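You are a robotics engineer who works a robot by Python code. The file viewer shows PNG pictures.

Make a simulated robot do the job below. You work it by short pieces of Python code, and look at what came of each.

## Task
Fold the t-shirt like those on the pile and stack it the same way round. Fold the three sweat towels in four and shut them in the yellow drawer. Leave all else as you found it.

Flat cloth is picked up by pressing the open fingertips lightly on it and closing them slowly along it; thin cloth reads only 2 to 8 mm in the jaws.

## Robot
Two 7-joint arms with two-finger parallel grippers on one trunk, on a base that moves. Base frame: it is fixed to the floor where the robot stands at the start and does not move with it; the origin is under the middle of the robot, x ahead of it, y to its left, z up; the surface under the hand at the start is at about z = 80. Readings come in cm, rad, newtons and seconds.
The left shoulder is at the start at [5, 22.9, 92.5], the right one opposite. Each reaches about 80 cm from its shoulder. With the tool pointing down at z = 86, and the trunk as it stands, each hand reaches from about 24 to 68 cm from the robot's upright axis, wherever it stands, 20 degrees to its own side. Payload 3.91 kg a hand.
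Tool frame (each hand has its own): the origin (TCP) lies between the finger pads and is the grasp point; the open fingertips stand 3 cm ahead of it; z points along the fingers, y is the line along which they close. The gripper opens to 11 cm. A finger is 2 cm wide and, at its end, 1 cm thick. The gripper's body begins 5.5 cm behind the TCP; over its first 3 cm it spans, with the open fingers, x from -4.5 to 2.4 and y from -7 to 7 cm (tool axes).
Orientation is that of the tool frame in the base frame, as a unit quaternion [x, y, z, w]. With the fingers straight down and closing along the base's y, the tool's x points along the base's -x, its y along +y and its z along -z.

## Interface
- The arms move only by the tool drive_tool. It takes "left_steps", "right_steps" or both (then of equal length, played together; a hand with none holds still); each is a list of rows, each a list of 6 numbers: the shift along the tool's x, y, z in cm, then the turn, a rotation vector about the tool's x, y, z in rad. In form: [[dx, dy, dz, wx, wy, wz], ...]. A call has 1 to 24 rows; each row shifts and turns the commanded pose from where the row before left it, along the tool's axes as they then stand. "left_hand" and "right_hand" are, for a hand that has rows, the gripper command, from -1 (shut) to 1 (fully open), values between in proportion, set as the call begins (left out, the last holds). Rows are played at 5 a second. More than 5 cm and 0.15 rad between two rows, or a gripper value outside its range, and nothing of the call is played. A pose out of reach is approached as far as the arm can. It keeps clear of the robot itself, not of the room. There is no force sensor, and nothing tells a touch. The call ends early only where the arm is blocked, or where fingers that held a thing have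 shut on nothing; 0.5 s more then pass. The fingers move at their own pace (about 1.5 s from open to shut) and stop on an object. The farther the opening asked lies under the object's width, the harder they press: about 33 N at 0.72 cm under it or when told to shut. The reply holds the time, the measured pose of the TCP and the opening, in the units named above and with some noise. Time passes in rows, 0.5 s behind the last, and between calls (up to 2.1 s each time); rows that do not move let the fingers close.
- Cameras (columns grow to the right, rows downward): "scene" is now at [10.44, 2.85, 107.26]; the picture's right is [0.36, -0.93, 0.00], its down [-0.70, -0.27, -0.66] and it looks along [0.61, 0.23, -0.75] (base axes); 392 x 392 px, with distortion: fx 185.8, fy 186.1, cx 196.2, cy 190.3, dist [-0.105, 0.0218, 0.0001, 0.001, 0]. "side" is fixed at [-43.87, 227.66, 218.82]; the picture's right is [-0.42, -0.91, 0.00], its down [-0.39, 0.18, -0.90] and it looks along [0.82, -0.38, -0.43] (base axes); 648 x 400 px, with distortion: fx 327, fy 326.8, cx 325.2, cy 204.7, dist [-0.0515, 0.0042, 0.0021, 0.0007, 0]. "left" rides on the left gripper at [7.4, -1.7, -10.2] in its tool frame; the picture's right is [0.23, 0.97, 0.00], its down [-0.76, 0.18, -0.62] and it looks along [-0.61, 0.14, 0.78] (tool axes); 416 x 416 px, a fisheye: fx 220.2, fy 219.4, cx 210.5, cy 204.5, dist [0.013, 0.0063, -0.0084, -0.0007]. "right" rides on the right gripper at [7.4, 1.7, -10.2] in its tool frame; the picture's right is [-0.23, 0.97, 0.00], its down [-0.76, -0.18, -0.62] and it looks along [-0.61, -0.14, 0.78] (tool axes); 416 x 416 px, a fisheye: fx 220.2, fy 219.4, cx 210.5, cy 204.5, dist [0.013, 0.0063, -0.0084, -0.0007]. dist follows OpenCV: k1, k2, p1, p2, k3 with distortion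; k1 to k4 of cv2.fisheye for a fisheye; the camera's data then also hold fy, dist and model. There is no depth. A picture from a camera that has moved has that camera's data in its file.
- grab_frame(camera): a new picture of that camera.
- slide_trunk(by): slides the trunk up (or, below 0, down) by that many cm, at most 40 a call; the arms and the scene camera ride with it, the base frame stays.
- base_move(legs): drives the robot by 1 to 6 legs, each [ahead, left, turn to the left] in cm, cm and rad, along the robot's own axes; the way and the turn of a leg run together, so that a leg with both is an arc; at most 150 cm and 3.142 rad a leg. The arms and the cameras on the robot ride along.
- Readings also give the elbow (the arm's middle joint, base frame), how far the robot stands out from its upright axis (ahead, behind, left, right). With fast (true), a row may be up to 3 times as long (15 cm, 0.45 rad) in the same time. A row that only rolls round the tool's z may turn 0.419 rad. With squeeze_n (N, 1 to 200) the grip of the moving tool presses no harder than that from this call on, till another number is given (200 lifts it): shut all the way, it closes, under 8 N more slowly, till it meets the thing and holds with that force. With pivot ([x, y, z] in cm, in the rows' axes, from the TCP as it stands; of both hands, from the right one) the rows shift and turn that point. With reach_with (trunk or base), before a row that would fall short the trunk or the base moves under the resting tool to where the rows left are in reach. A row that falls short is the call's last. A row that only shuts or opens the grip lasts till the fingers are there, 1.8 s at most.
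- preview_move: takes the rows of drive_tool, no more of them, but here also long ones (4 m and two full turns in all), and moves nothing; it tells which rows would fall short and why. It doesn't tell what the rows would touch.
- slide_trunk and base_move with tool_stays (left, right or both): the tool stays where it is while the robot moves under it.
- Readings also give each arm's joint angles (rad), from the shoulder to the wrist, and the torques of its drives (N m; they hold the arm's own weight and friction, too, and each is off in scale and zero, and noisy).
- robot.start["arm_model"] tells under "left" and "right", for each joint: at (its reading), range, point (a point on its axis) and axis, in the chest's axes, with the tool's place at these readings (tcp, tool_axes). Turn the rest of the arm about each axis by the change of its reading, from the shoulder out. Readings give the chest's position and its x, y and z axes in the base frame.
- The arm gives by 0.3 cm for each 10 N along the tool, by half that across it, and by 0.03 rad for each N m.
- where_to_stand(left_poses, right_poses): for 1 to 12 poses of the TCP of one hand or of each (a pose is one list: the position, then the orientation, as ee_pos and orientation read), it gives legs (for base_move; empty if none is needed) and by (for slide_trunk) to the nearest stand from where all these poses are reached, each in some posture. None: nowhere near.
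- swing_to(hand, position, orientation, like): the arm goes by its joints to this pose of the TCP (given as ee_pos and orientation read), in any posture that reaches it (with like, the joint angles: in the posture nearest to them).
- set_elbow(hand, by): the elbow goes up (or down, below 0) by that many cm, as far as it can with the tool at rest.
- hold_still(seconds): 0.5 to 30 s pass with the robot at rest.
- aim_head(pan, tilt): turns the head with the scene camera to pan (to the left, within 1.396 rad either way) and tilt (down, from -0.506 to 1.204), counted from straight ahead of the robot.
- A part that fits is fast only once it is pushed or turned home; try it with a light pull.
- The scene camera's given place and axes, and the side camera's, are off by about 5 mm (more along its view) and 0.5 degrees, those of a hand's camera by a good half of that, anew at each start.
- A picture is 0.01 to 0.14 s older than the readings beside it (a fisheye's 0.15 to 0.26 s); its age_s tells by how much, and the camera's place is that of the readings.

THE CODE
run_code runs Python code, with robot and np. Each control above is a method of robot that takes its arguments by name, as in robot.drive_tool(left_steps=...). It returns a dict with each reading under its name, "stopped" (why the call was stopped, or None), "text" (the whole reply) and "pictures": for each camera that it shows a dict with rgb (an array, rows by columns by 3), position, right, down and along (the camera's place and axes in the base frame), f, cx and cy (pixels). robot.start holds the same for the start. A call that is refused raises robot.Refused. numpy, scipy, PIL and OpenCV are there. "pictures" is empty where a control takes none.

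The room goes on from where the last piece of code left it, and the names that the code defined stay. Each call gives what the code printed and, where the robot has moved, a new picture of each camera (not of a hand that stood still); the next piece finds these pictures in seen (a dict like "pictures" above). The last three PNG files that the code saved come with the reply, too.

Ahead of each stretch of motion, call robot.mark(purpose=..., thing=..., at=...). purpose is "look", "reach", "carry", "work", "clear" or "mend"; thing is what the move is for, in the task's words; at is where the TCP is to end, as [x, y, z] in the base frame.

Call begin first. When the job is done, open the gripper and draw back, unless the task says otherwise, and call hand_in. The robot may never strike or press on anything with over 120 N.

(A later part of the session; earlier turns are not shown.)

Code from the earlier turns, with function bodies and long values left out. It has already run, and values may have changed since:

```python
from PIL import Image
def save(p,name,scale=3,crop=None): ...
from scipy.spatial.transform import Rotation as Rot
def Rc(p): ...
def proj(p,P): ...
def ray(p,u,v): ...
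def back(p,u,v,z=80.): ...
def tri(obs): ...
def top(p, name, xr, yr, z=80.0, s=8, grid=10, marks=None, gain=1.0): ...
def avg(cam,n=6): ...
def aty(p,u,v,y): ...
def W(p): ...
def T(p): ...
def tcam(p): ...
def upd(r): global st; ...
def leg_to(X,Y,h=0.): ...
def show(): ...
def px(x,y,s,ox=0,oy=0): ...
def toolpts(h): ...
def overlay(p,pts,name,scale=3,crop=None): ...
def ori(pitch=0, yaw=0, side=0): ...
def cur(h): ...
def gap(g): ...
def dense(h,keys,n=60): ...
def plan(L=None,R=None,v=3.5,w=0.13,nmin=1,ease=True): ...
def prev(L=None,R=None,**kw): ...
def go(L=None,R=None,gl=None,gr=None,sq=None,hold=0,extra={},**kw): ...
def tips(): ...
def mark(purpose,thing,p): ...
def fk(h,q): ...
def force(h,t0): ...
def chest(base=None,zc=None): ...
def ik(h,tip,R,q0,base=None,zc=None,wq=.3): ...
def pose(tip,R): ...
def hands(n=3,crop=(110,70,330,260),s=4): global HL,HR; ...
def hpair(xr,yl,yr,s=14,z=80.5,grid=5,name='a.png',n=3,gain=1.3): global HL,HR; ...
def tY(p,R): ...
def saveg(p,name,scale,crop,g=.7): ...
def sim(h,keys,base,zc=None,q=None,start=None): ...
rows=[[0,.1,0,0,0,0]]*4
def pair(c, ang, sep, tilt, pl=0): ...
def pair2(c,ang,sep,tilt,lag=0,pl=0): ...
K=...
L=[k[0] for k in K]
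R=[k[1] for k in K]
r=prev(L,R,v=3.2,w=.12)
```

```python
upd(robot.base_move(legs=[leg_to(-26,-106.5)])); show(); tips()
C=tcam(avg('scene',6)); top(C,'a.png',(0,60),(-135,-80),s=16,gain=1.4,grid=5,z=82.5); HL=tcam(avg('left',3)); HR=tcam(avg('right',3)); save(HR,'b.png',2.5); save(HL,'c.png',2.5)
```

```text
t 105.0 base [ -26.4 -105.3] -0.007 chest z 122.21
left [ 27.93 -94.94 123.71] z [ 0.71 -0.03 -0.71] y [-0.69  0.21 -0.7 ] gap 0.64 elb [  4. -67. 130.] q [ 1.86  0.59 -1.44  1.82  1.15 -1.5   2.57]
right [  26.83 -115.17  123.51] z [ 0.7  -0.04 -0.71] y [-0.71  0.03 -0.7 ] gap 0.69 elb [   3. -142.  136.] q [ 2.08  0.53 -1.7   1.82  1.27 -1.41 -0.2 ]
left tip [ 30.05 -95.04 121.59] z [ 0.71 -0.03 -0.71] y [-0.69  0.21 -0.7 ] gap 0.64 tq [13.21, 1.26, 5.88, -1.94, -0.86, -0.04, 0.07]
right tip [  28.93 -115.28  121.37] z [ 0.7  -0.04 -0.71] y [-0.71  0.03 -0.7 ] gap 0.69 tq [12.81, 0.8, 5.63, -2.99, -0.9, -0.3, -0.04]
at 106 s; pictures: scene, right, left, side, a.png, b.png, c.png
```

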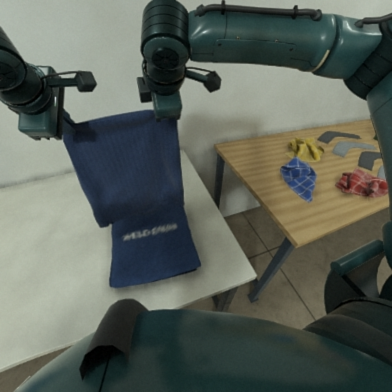

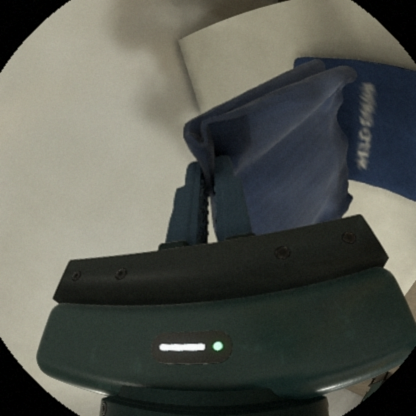

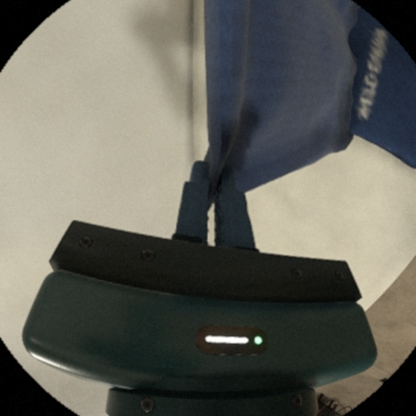

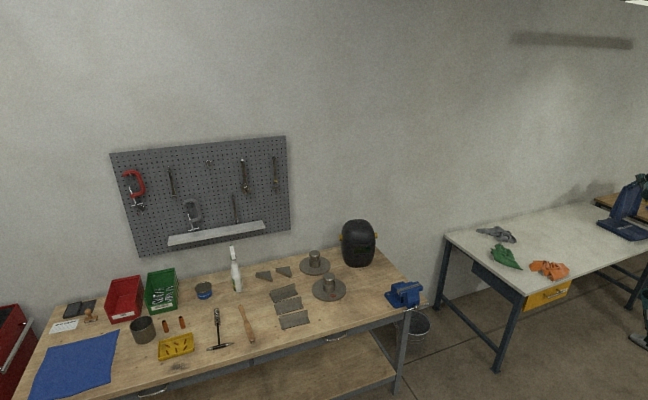

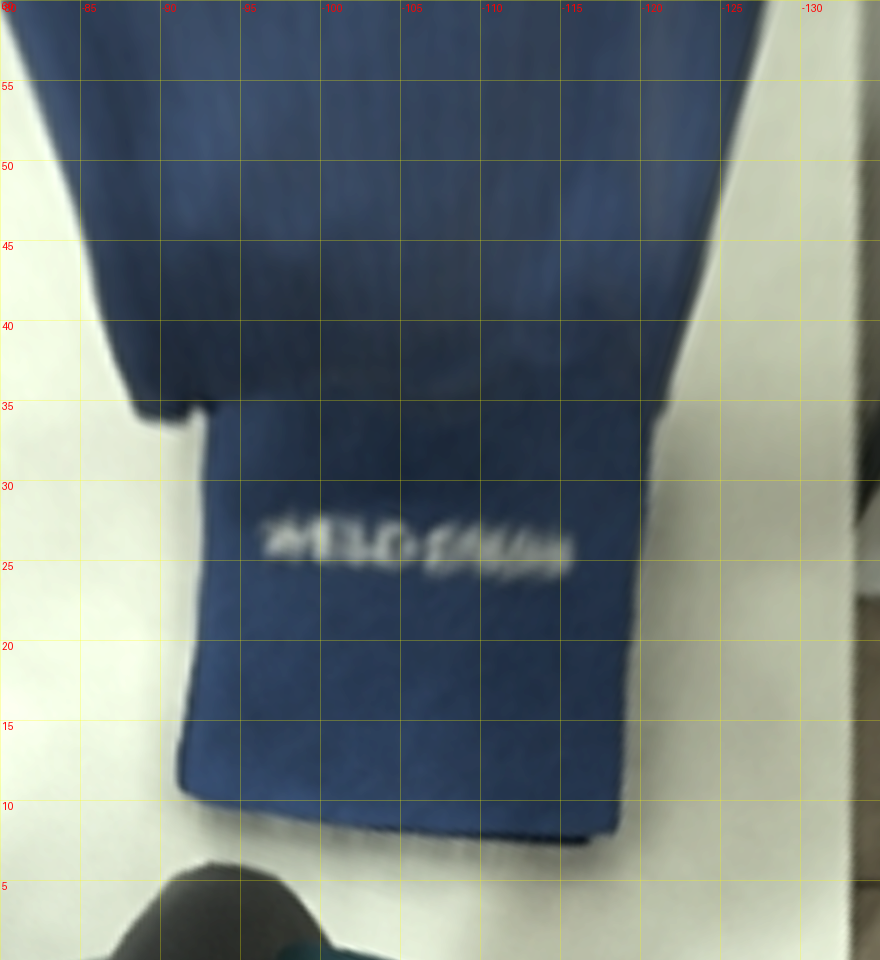

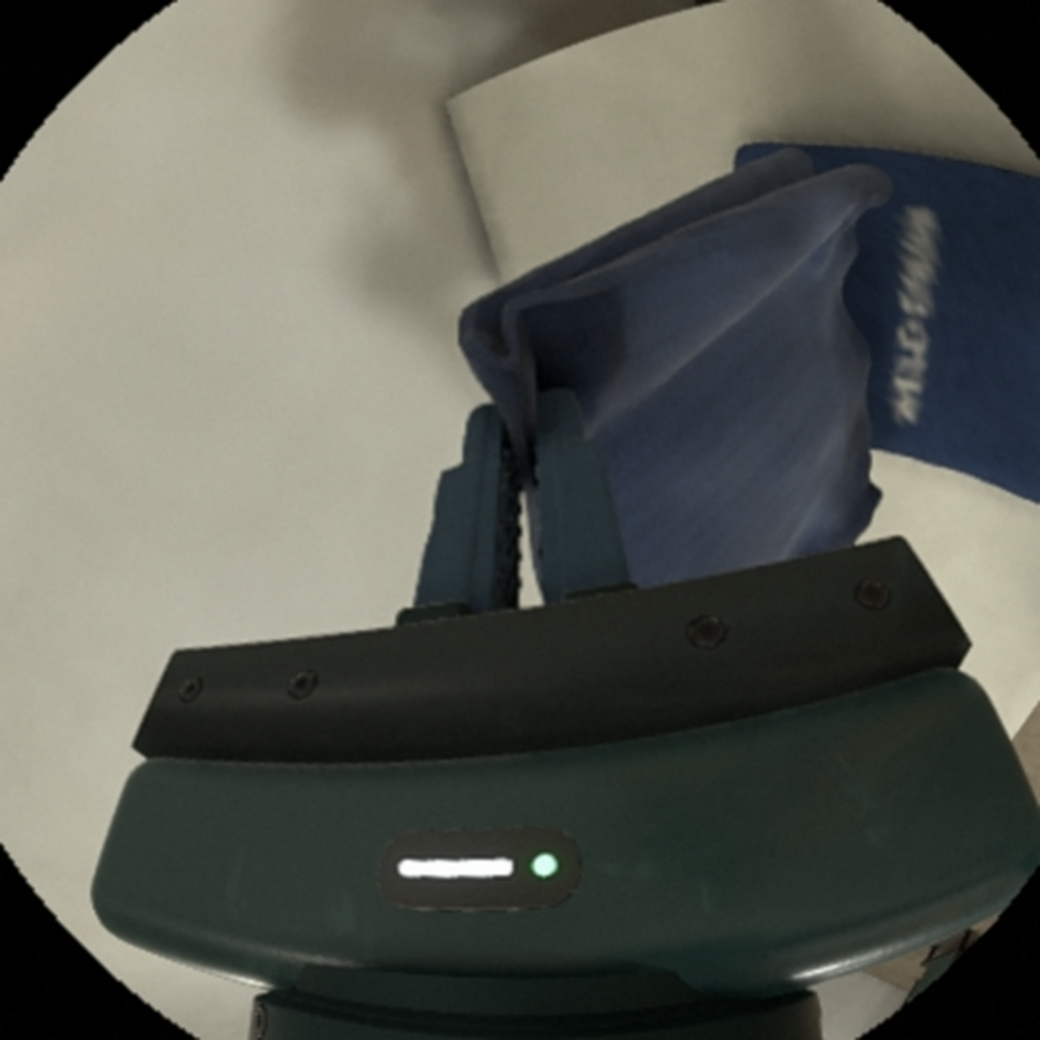

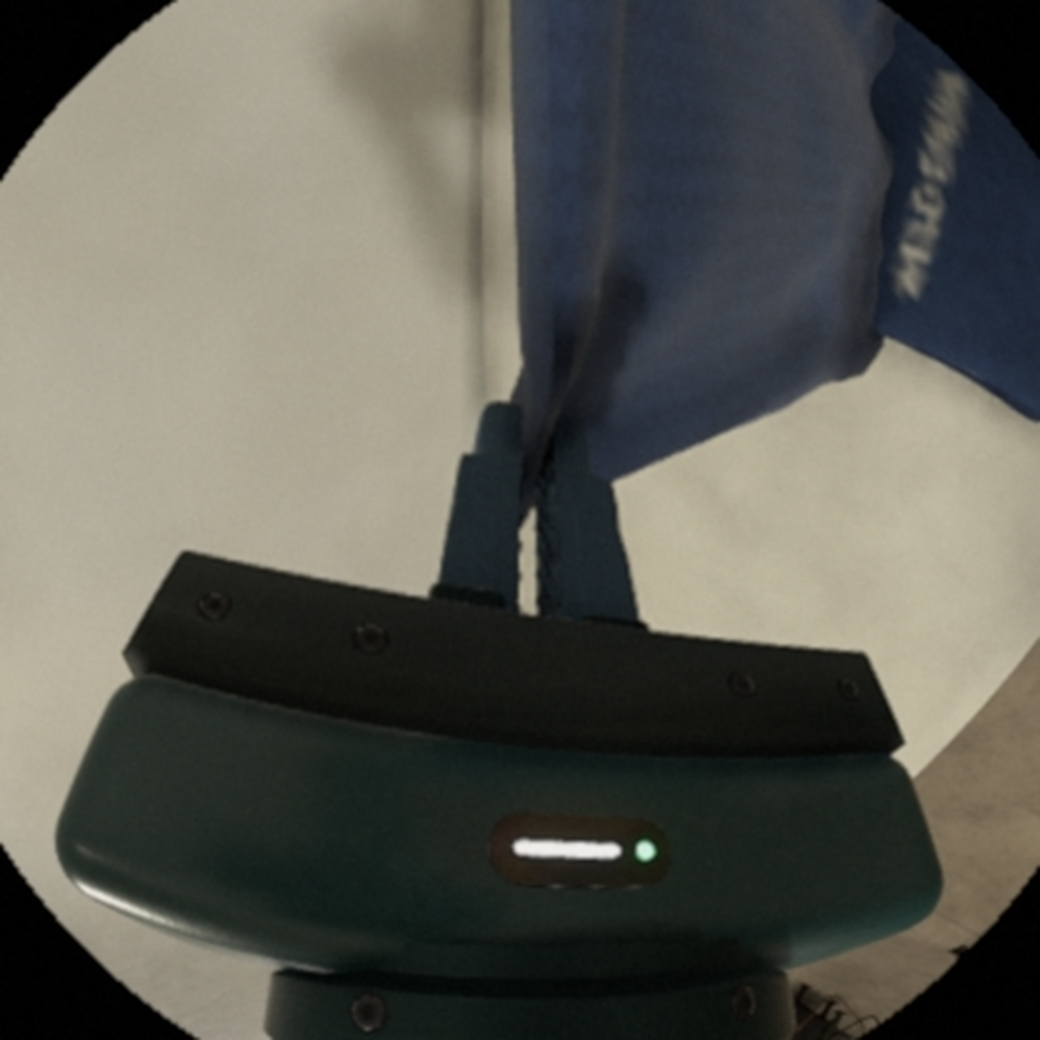

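```python
print(tri([(HR,348,70),(C,184,203)])[0].round(1),tri([(HL,346,144),(C,102,226)])[0].round(1))
mark("carry","folded t-shirt onto the pile",[10,-115,88])
def cy(x): return -104.9-(x-8.7)*0.05
K=[pair2([x,cy(x),z],87,20.5,45,10) for x,z in [(44,121),(51.5,117),(50.5,112.7),(45,109.7),(37,104),(26,94.7),(13.5,86)]]
L=[k[0] for k in K]; R=[k[1] for k in K]
r=prev(L,R,v=3.3)
if 'every row' in r['text']:
    go(L[:4],R[:4],v=3); tips()
    C=tcam(avg('scene',4)); saveg(C,'a.png',6,(80,110,240,300),.7); HR=tcam(avg('right',3)); save(HR,'b.png',2.5); S=tcam(avg('side',6)); save(S,'c.png',10,(570,170,648,260))
```

```text
[  26.1 -118.9   92.4] [ 26.9 -91.8  90.7]
24 rows; every row is in reach
left tip [ 45.5  -96.63 109.75] z [ 0.71 -0.04 -0.71] y [-0.69  0.21 -0.7 ] gap 0.64 tq [16.69, 1.81, 5.56, -1.31, -0.7, -0.03, 0.03]
right tip [  44.41 -116.9   109.65] z [ 0.71 -0.04 -0.71] y [-0.71  0.04 -0.71] gap 0.69 tq [16.77, 1.3, 4.94, -2.26, -0.86, -0.25, -0.14]
at 110 s; pictures: scene, right, left, side, a.png, b.png, c.png
```

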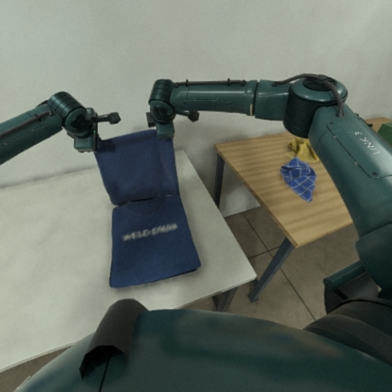

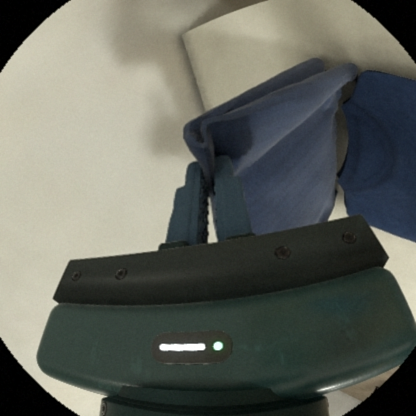

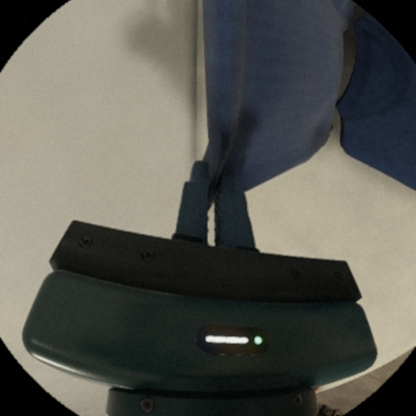

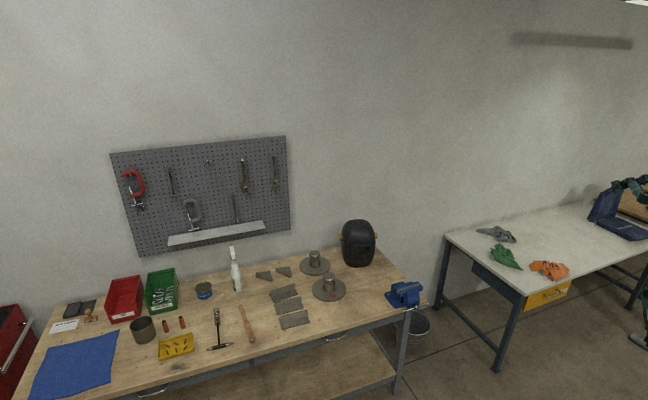

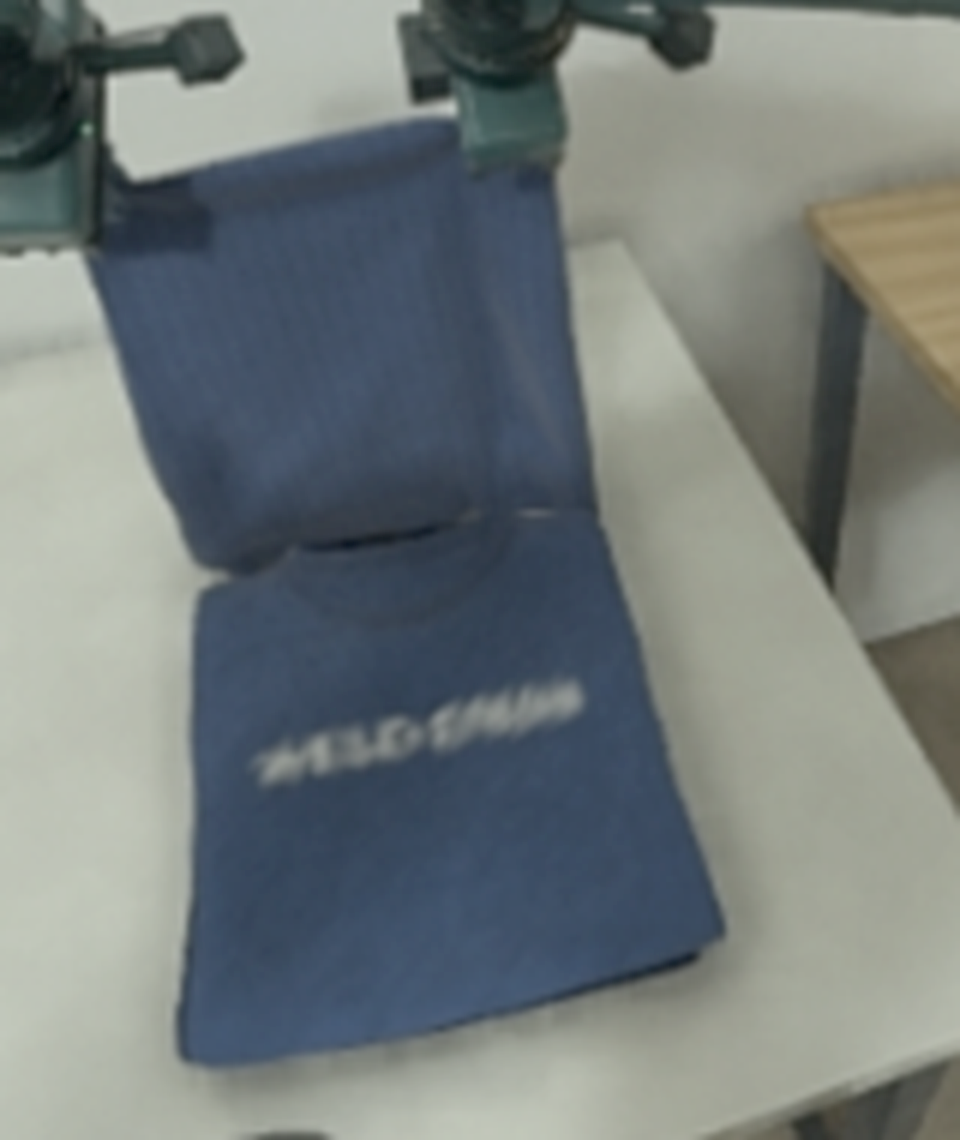

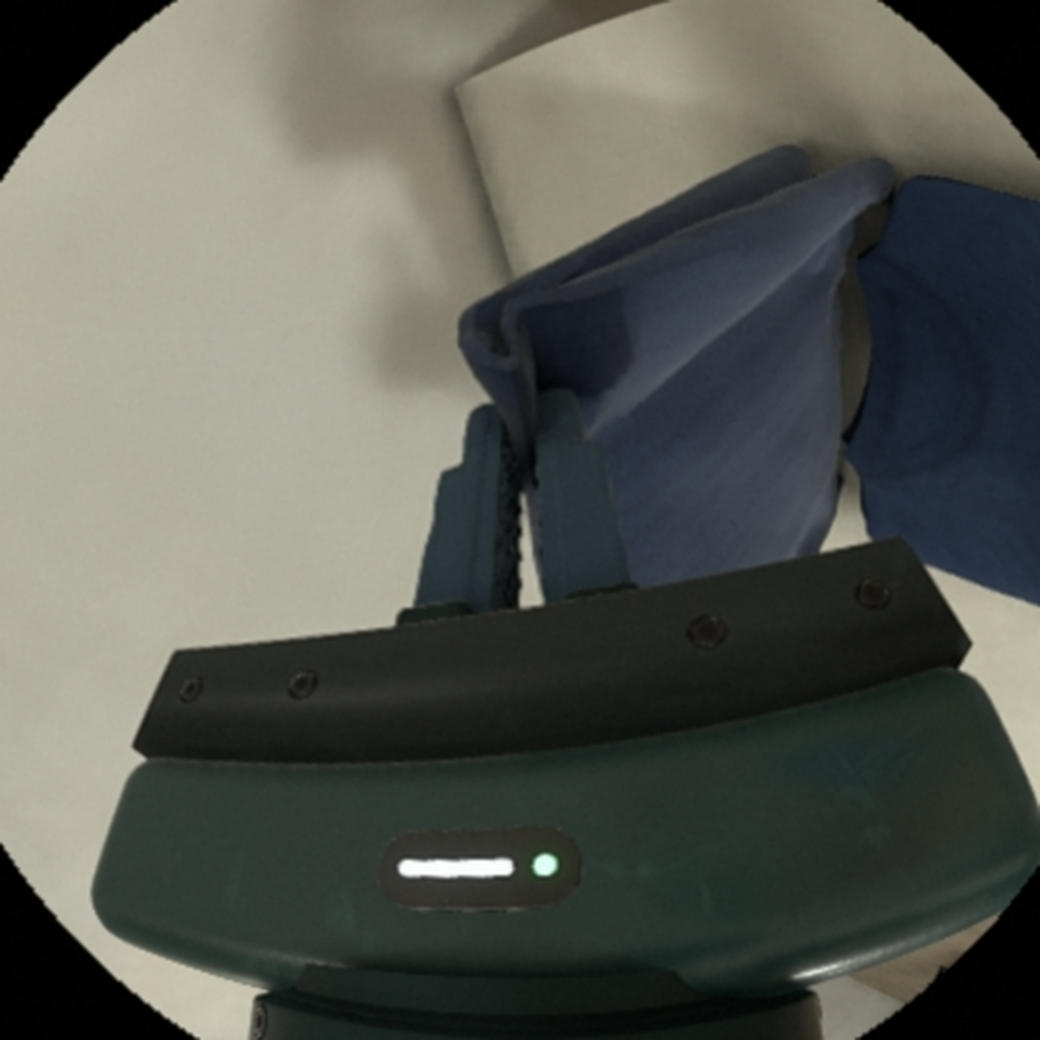

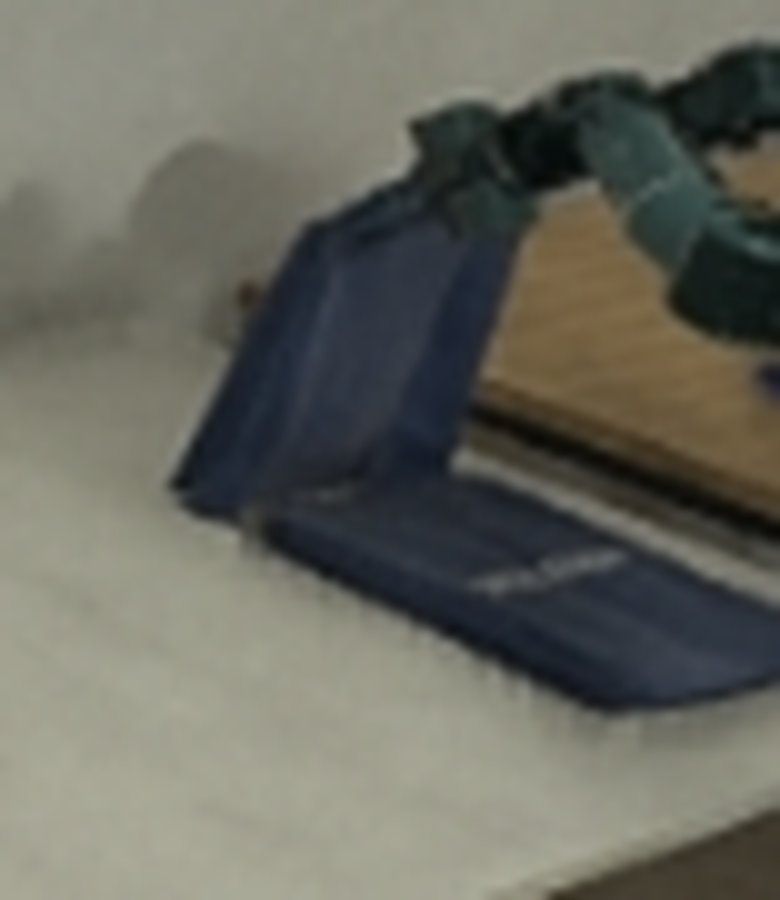

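```python
K=[pair2([x,cy(x),z],87,20.5,45,10) for x,z in [(37,104.5),(26,95),(14,86.3)]]
L=[k[0] for k in K]; R=[k[1] for k in K]
r=prev(L,R,v=2.5)
if 'every row' in r['text']:
    go(L,R,v=2.5); tips()
    C=tcam(avg('scene',6)); top(C,'a.png',(0,60),(-135,-80),s=16,gain=1.4,grid=5,z=83.3); hands(crop=(0,0,416,280),s=1.8); S=tcam(avg('side',6)); save(S,'c.png',10,(570,170,648,260))
```

```text
17 rows; every row is in reach
left tip [ 14.58 -94.86  86.33] z [ 0.71 -0.04 -0.7 ] y [-0.68  0.21 -0.7 ] gap 0.64 tq [6.8, 2.8, 3.49, 3.45, -0.65, -0.47, 0.05]
right tip [  13.54 -115.35   86.46] z [ 0.71 -0.03 -0.7 ] y [-0.7   0.04 -0.71] gap 0.69 tq [9.57, 1.97, 3.5, 2.04, -0.17, -0.81, -0.12]
at 114 s; pictures: scene, right, left, side, a.png, hands.png, c.png
```

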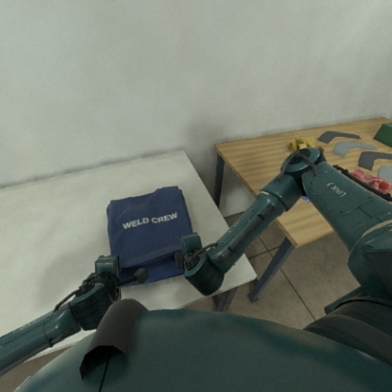

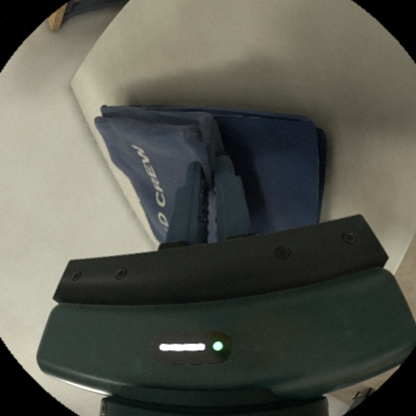

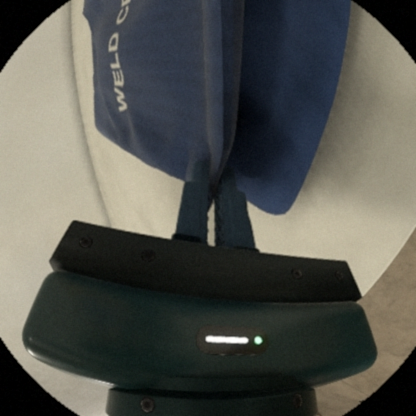

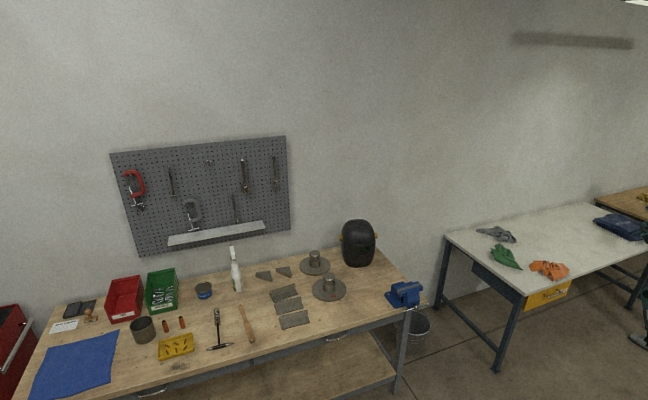

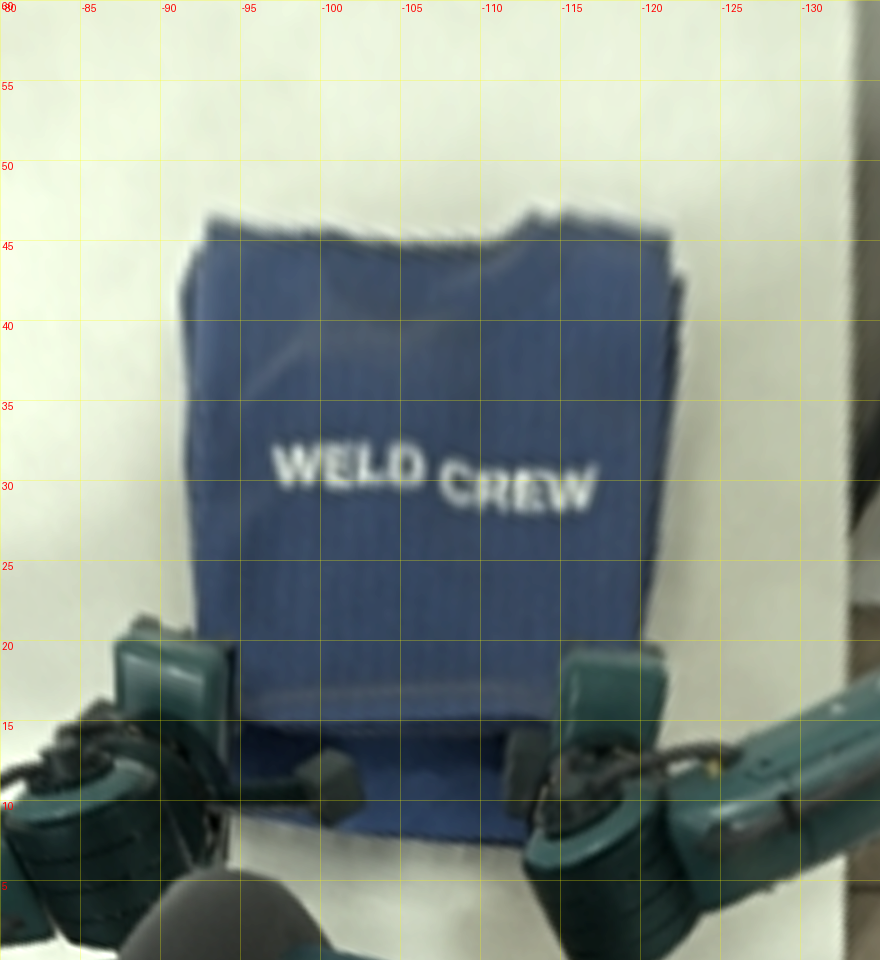

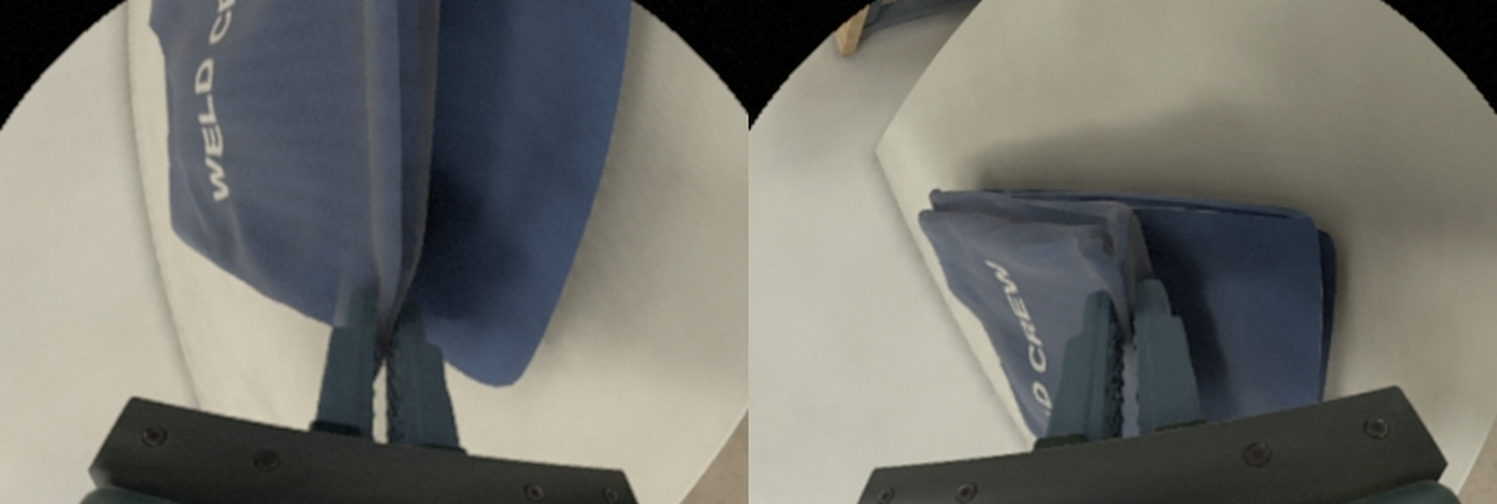

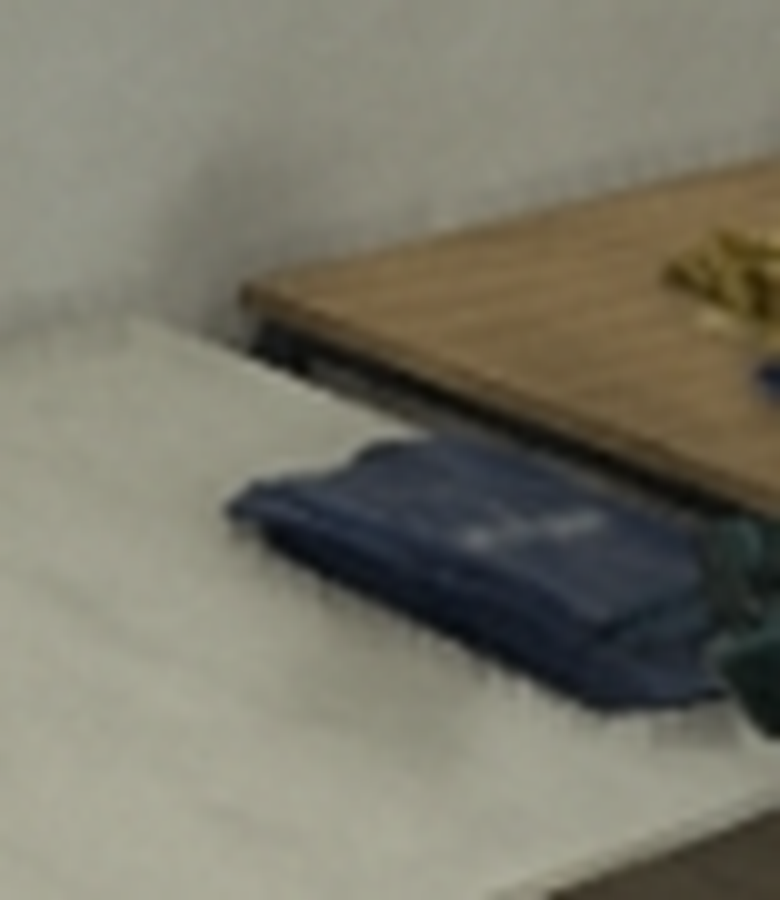

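```python
k=pair2([11,cy(11),85.4],87,20.5,48,10)
go([k[0]],[k[1]],v=1.2)
mark("clear","folded t-shirt",[4,-115,96])
k=pair2([9.3,cy(9.3),85.6],87,20.5,48,10)
go([k[0]],[k[1]],gl=3.2,gr=3.2,nmin=4,ease=False)
k=pair2([6,cy(6),87.5],87,22,42,10)
L=[k[0],([9,-86,99],ori(5,25))]; R=[k[1],([9,-122,99],ori(5,25))]
r=prev(L,R)
if 'every row' in r['text']:
    go(L,R,gl=5,gr=5); show()
    C=tcam(avg('scene',8)); top(C,'a.png',(0,60),(-135,-80),s=16,gain=1.4,grid=5,z=84); hands(crop=(0,0,416,280),s=1.8); S=tcam(avg('side',6)); save(S,'c.png',10,(570,170,648,260))
```

```text
12 rows; every row is in reach
t 119.0 base [ -26.4 -105.3] -0.007 chest z 122.2
left [  8.74 -86.21 102.08] z [ 0.08  0.04 -1.  ] y [-0.42  0.91  0.  ] gap 4.97 elb [ -2. -60. 113.] q [ 1.06  0.88 -1.05  2.29  1.31 -1.87  1.71]
right [   8.75 -122.15  102.11] z [ 0.08  0.04 -1.  ] y [-0.42  0.91  0.  ] gap 4.99 elb [  -1. -152.  118.] q [ 1.34  0.91 -1.36  2.28  1.41 -1.62  0.91]
at 119 s; pictures: scene, right, left, side, a.png, hands.png, c.png
```

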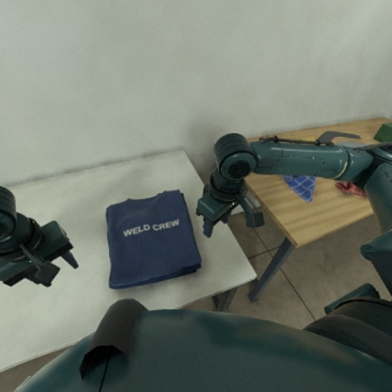

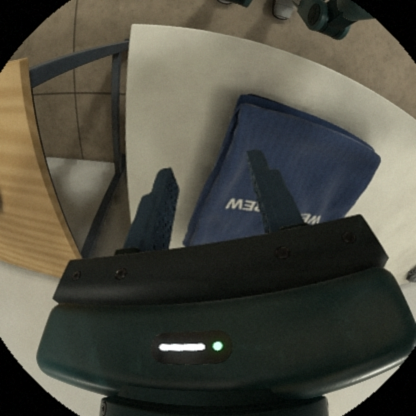

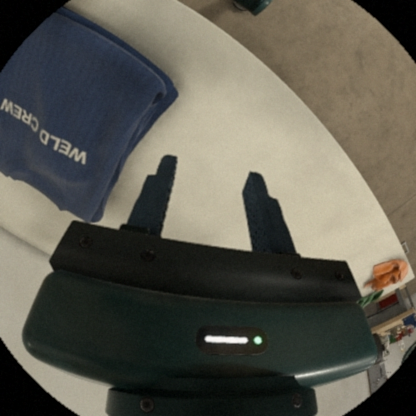

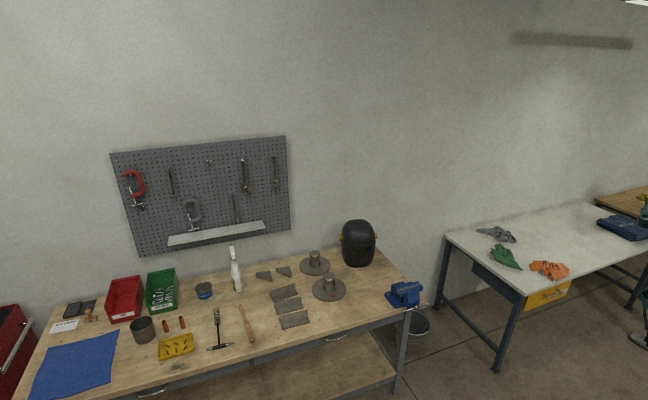

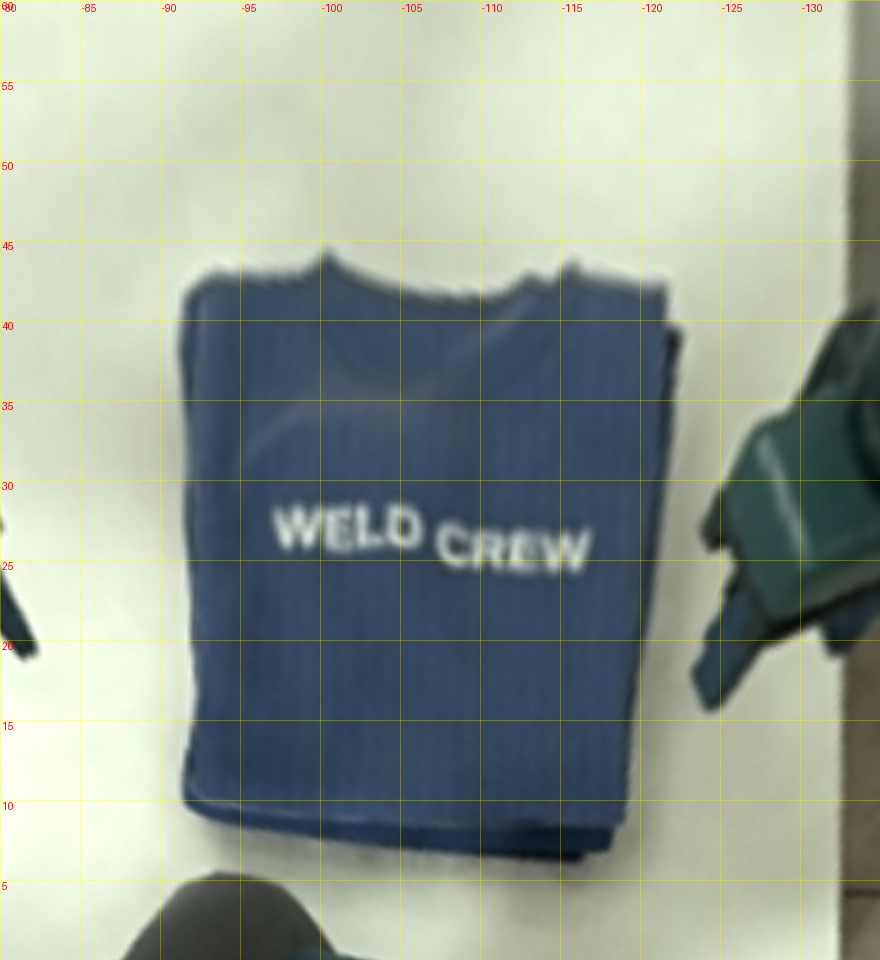

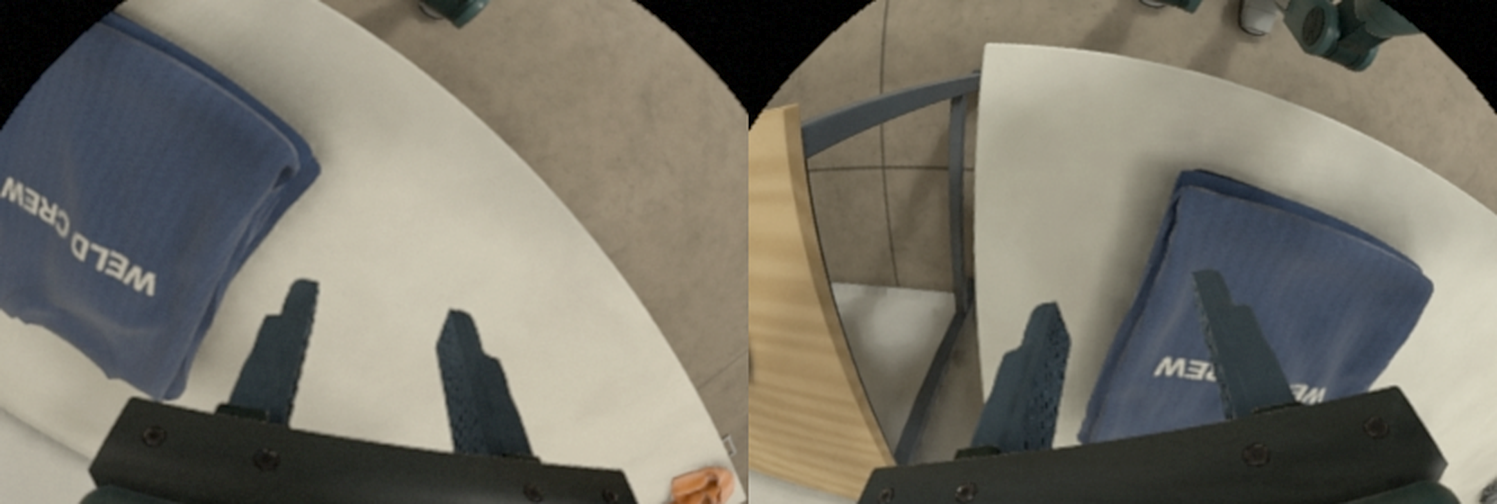

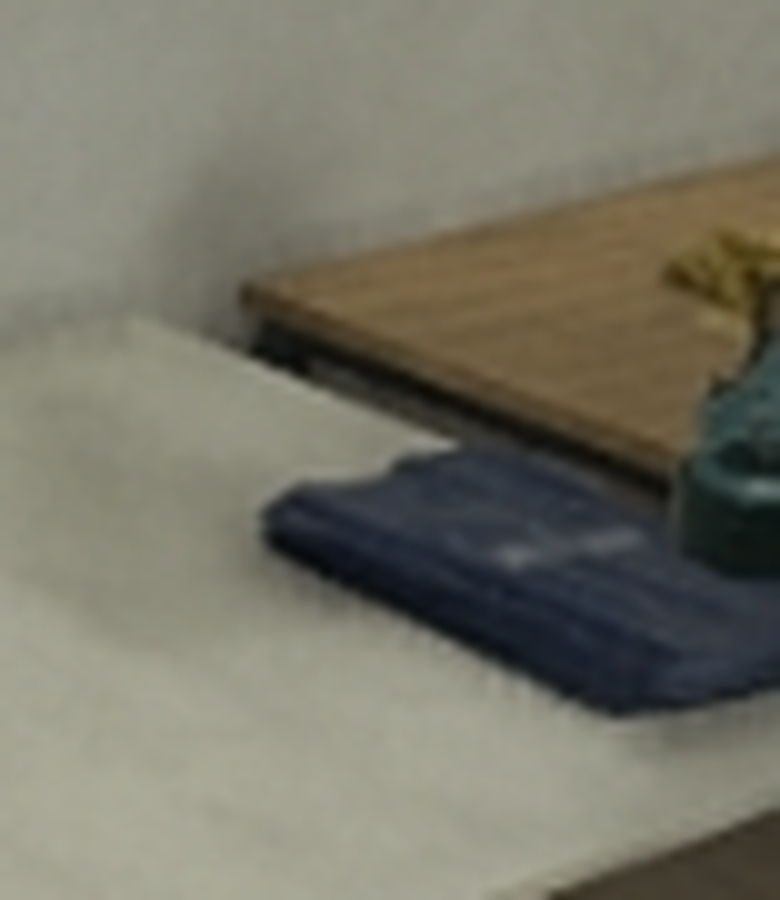

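```python
mark("reach","sweat towels",[10,-15,102])
upd(robot.base_move(legs=[leg_to(-24,-2)]))
upd(robot.aim_head(pan=0.0,tilt=0.8)); show()
C=tcam(avg('scene',8)); top(C,'a.png',(-5,85),(-35,48),s=13,gain=1.1,grid=5,z=81); 
HL=tcam(avg('left',5)); HR=tcam(avg('right',5)); save(HL,'b.png',3,(0,0,416,280)); save(C,'c.png',6,(90,130,270,330))
```

```text
t 129.5 base [-23.1  -1.2] -0.022 chest z 122.2
left [ 12.68  17.11 102.04] z [ 0.08  0.04 -1.  ] y [-0.41  0.91  0.  ] gap 4.97 elb [  2.  44. 113.] q [ 1.06  0.88 -1.05  2.29  1.31 -1.87  1.71]
right [ 11.93 -18.81 102.07] z [ 0.08  0.04 -1.  ] y [-0.4   0.92  0.  ] gap 4.99 elb [  1. -48. 118.] q [ 1.34  0.9  -1.36  2.28  1.41 -1.63  0.91]
at 130 s; pictures: scene, right, left, side, a.png, b.png, c.png
```

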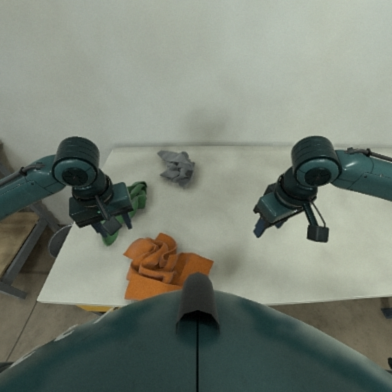

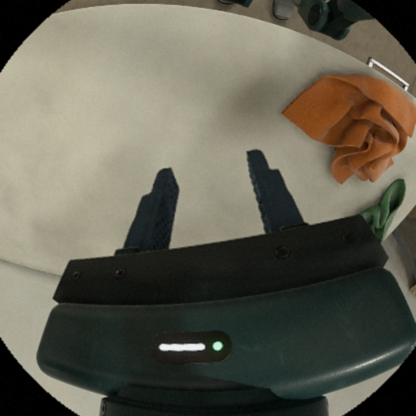

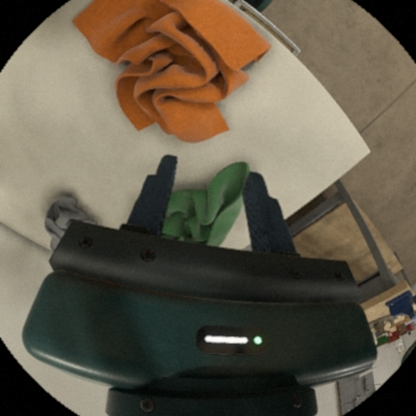

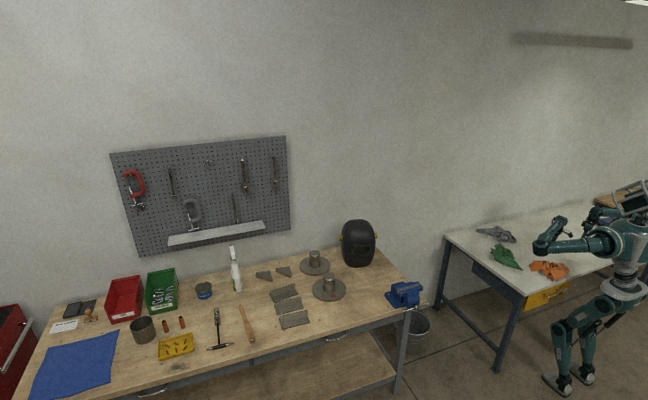

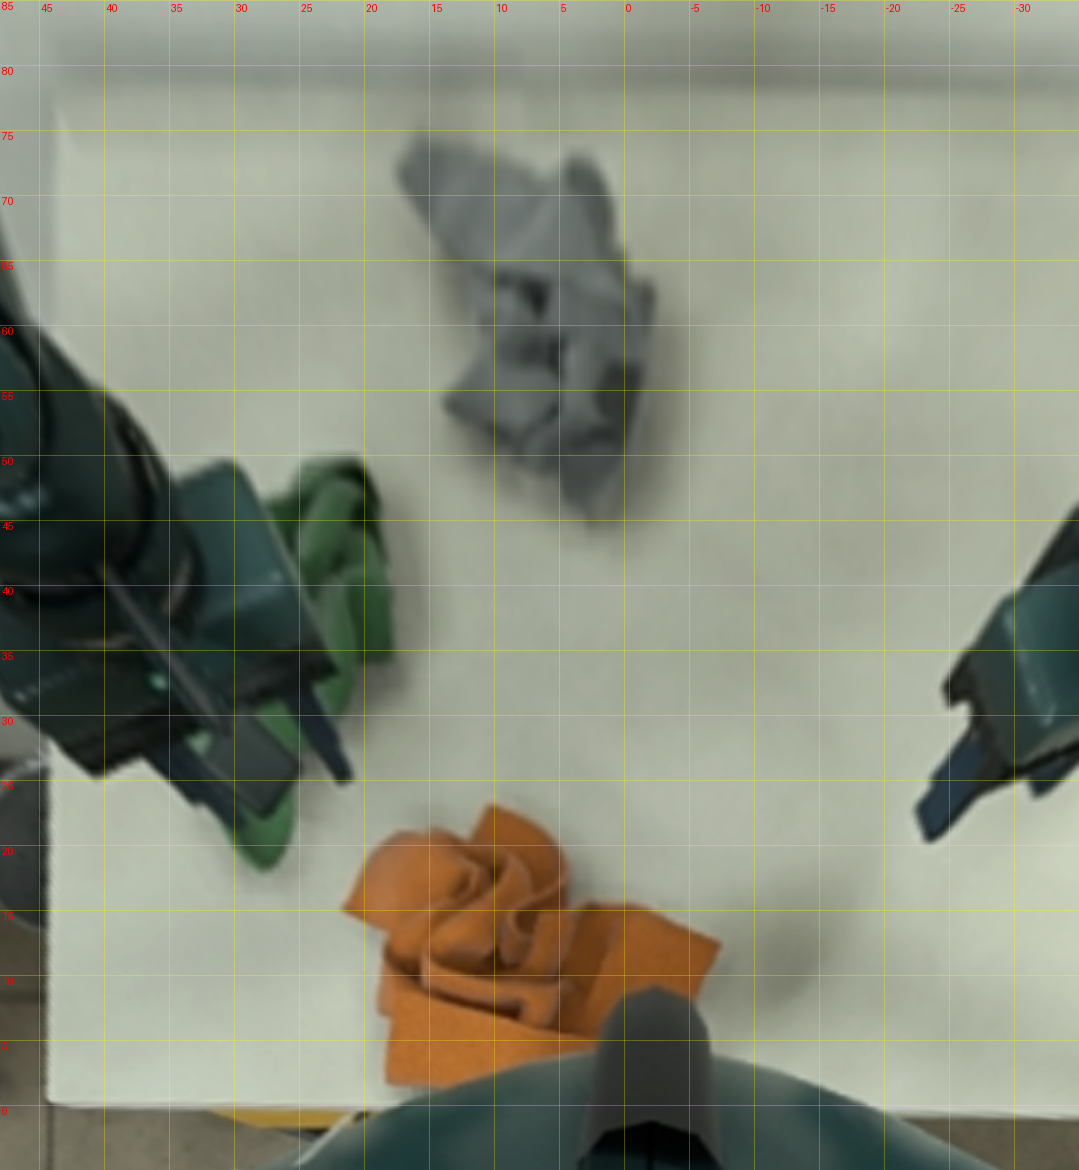

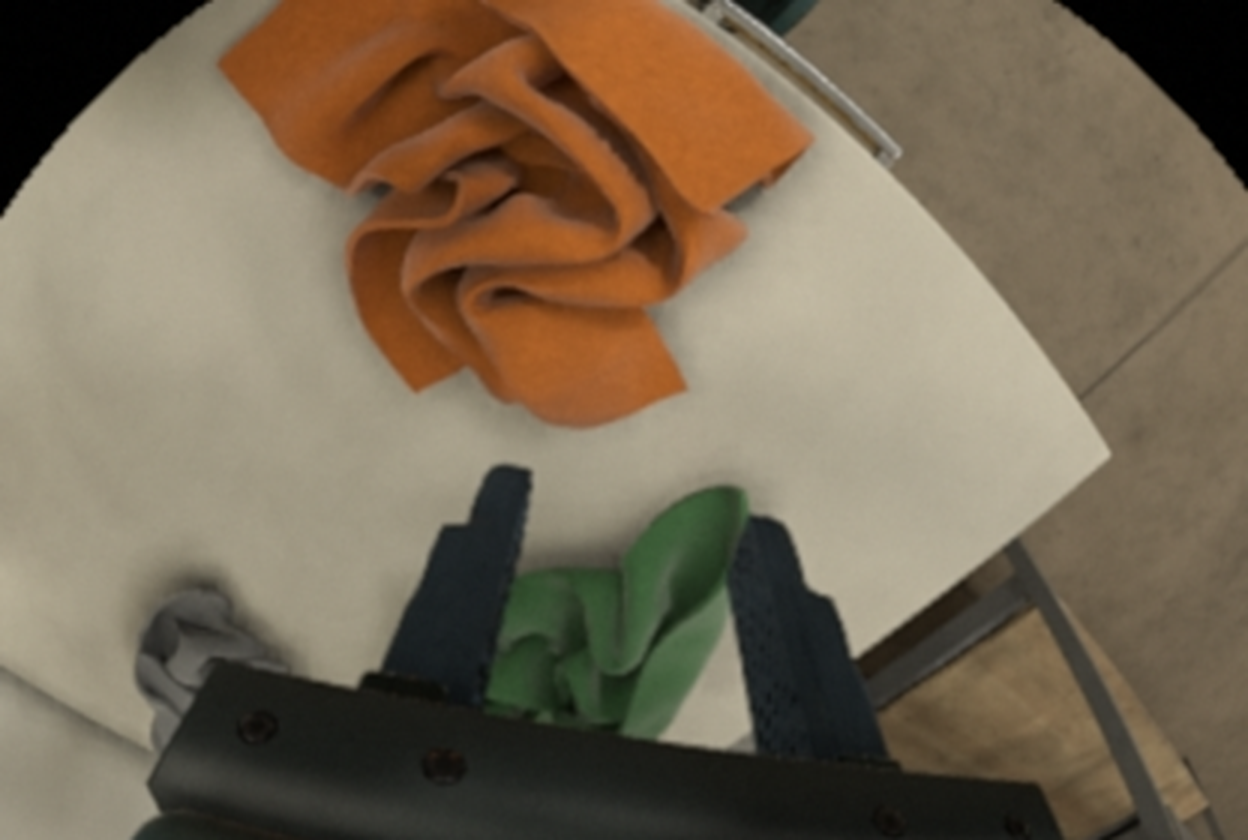

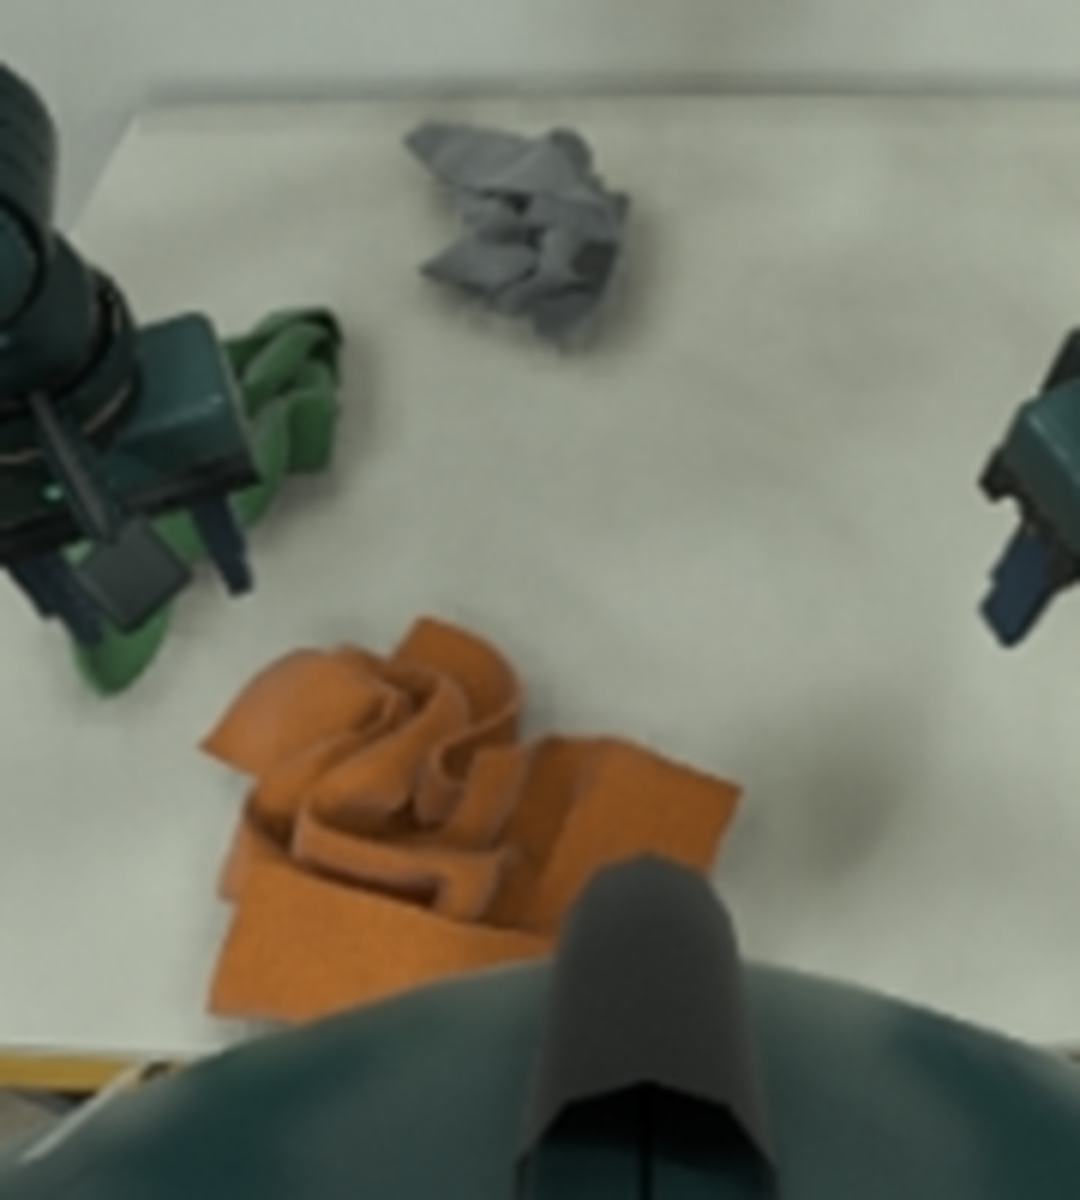

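```python
def tops(cams,xr,yr,z=80.5,s=18,grid=2,name='a.png',gain=1.15,marks=None):
    ims=[]
    for p in cams:
        top(p,'_t.png',xr,yr,z=z,s=s,grid=grid,gain=gain,marks=marks); ims.append(Image.open('_t.png').copy())
    import os; os.remove('_t.png')
    I=Image.new('RGB',(sum(i.width for i in ims),ims[0].height)); x=0
    for i in ims: I.paste(i,(x,0)); x+=i.width
    I.save(name)
tops([HL,HR],(-2,28),(-10,25),s=20)
save(HR,'b.png',7,(270,50,416,200))
print(HL['position'].round(1),HR['position'].round(1))
for n,a,b,c in [('A',(220,65),(281.5,110),(742,792)),('B',(418,390),(340.5,183),(425,617)),('C',(687,390),None,(200,745)),('D',(812,142),None,(210,1012))]:
    ob=[(HL,*px(*a,3)),(C,*px(*c,6,90,130))]+([(HR,*b)] if b else [])
    X,e=tri(ob); print(n,X.round(1),e)
```

```text
[  5.8  12.2 111.6] [  3.8 -20.6 111.7]
A [12.8 -7.3 79.7] [array([ 2. , -4.7]), array([-0.9, -0.3]), array([-2.1,  3.8])]
B [23.2 10.6 80.7] [array([-0.2, -3.4]), array([-1.2,  0.2]), array([-1.1,  2.3])]
C [16.5 23.  78. ] [array([-0.6, -0.1]), array([-0.3,  0.1])]
D [ 2.2 18.9 78.9] [array([-0., -0.]), array([-0.,  0.])]
at 130 s; pictures: a.png, b.png
```

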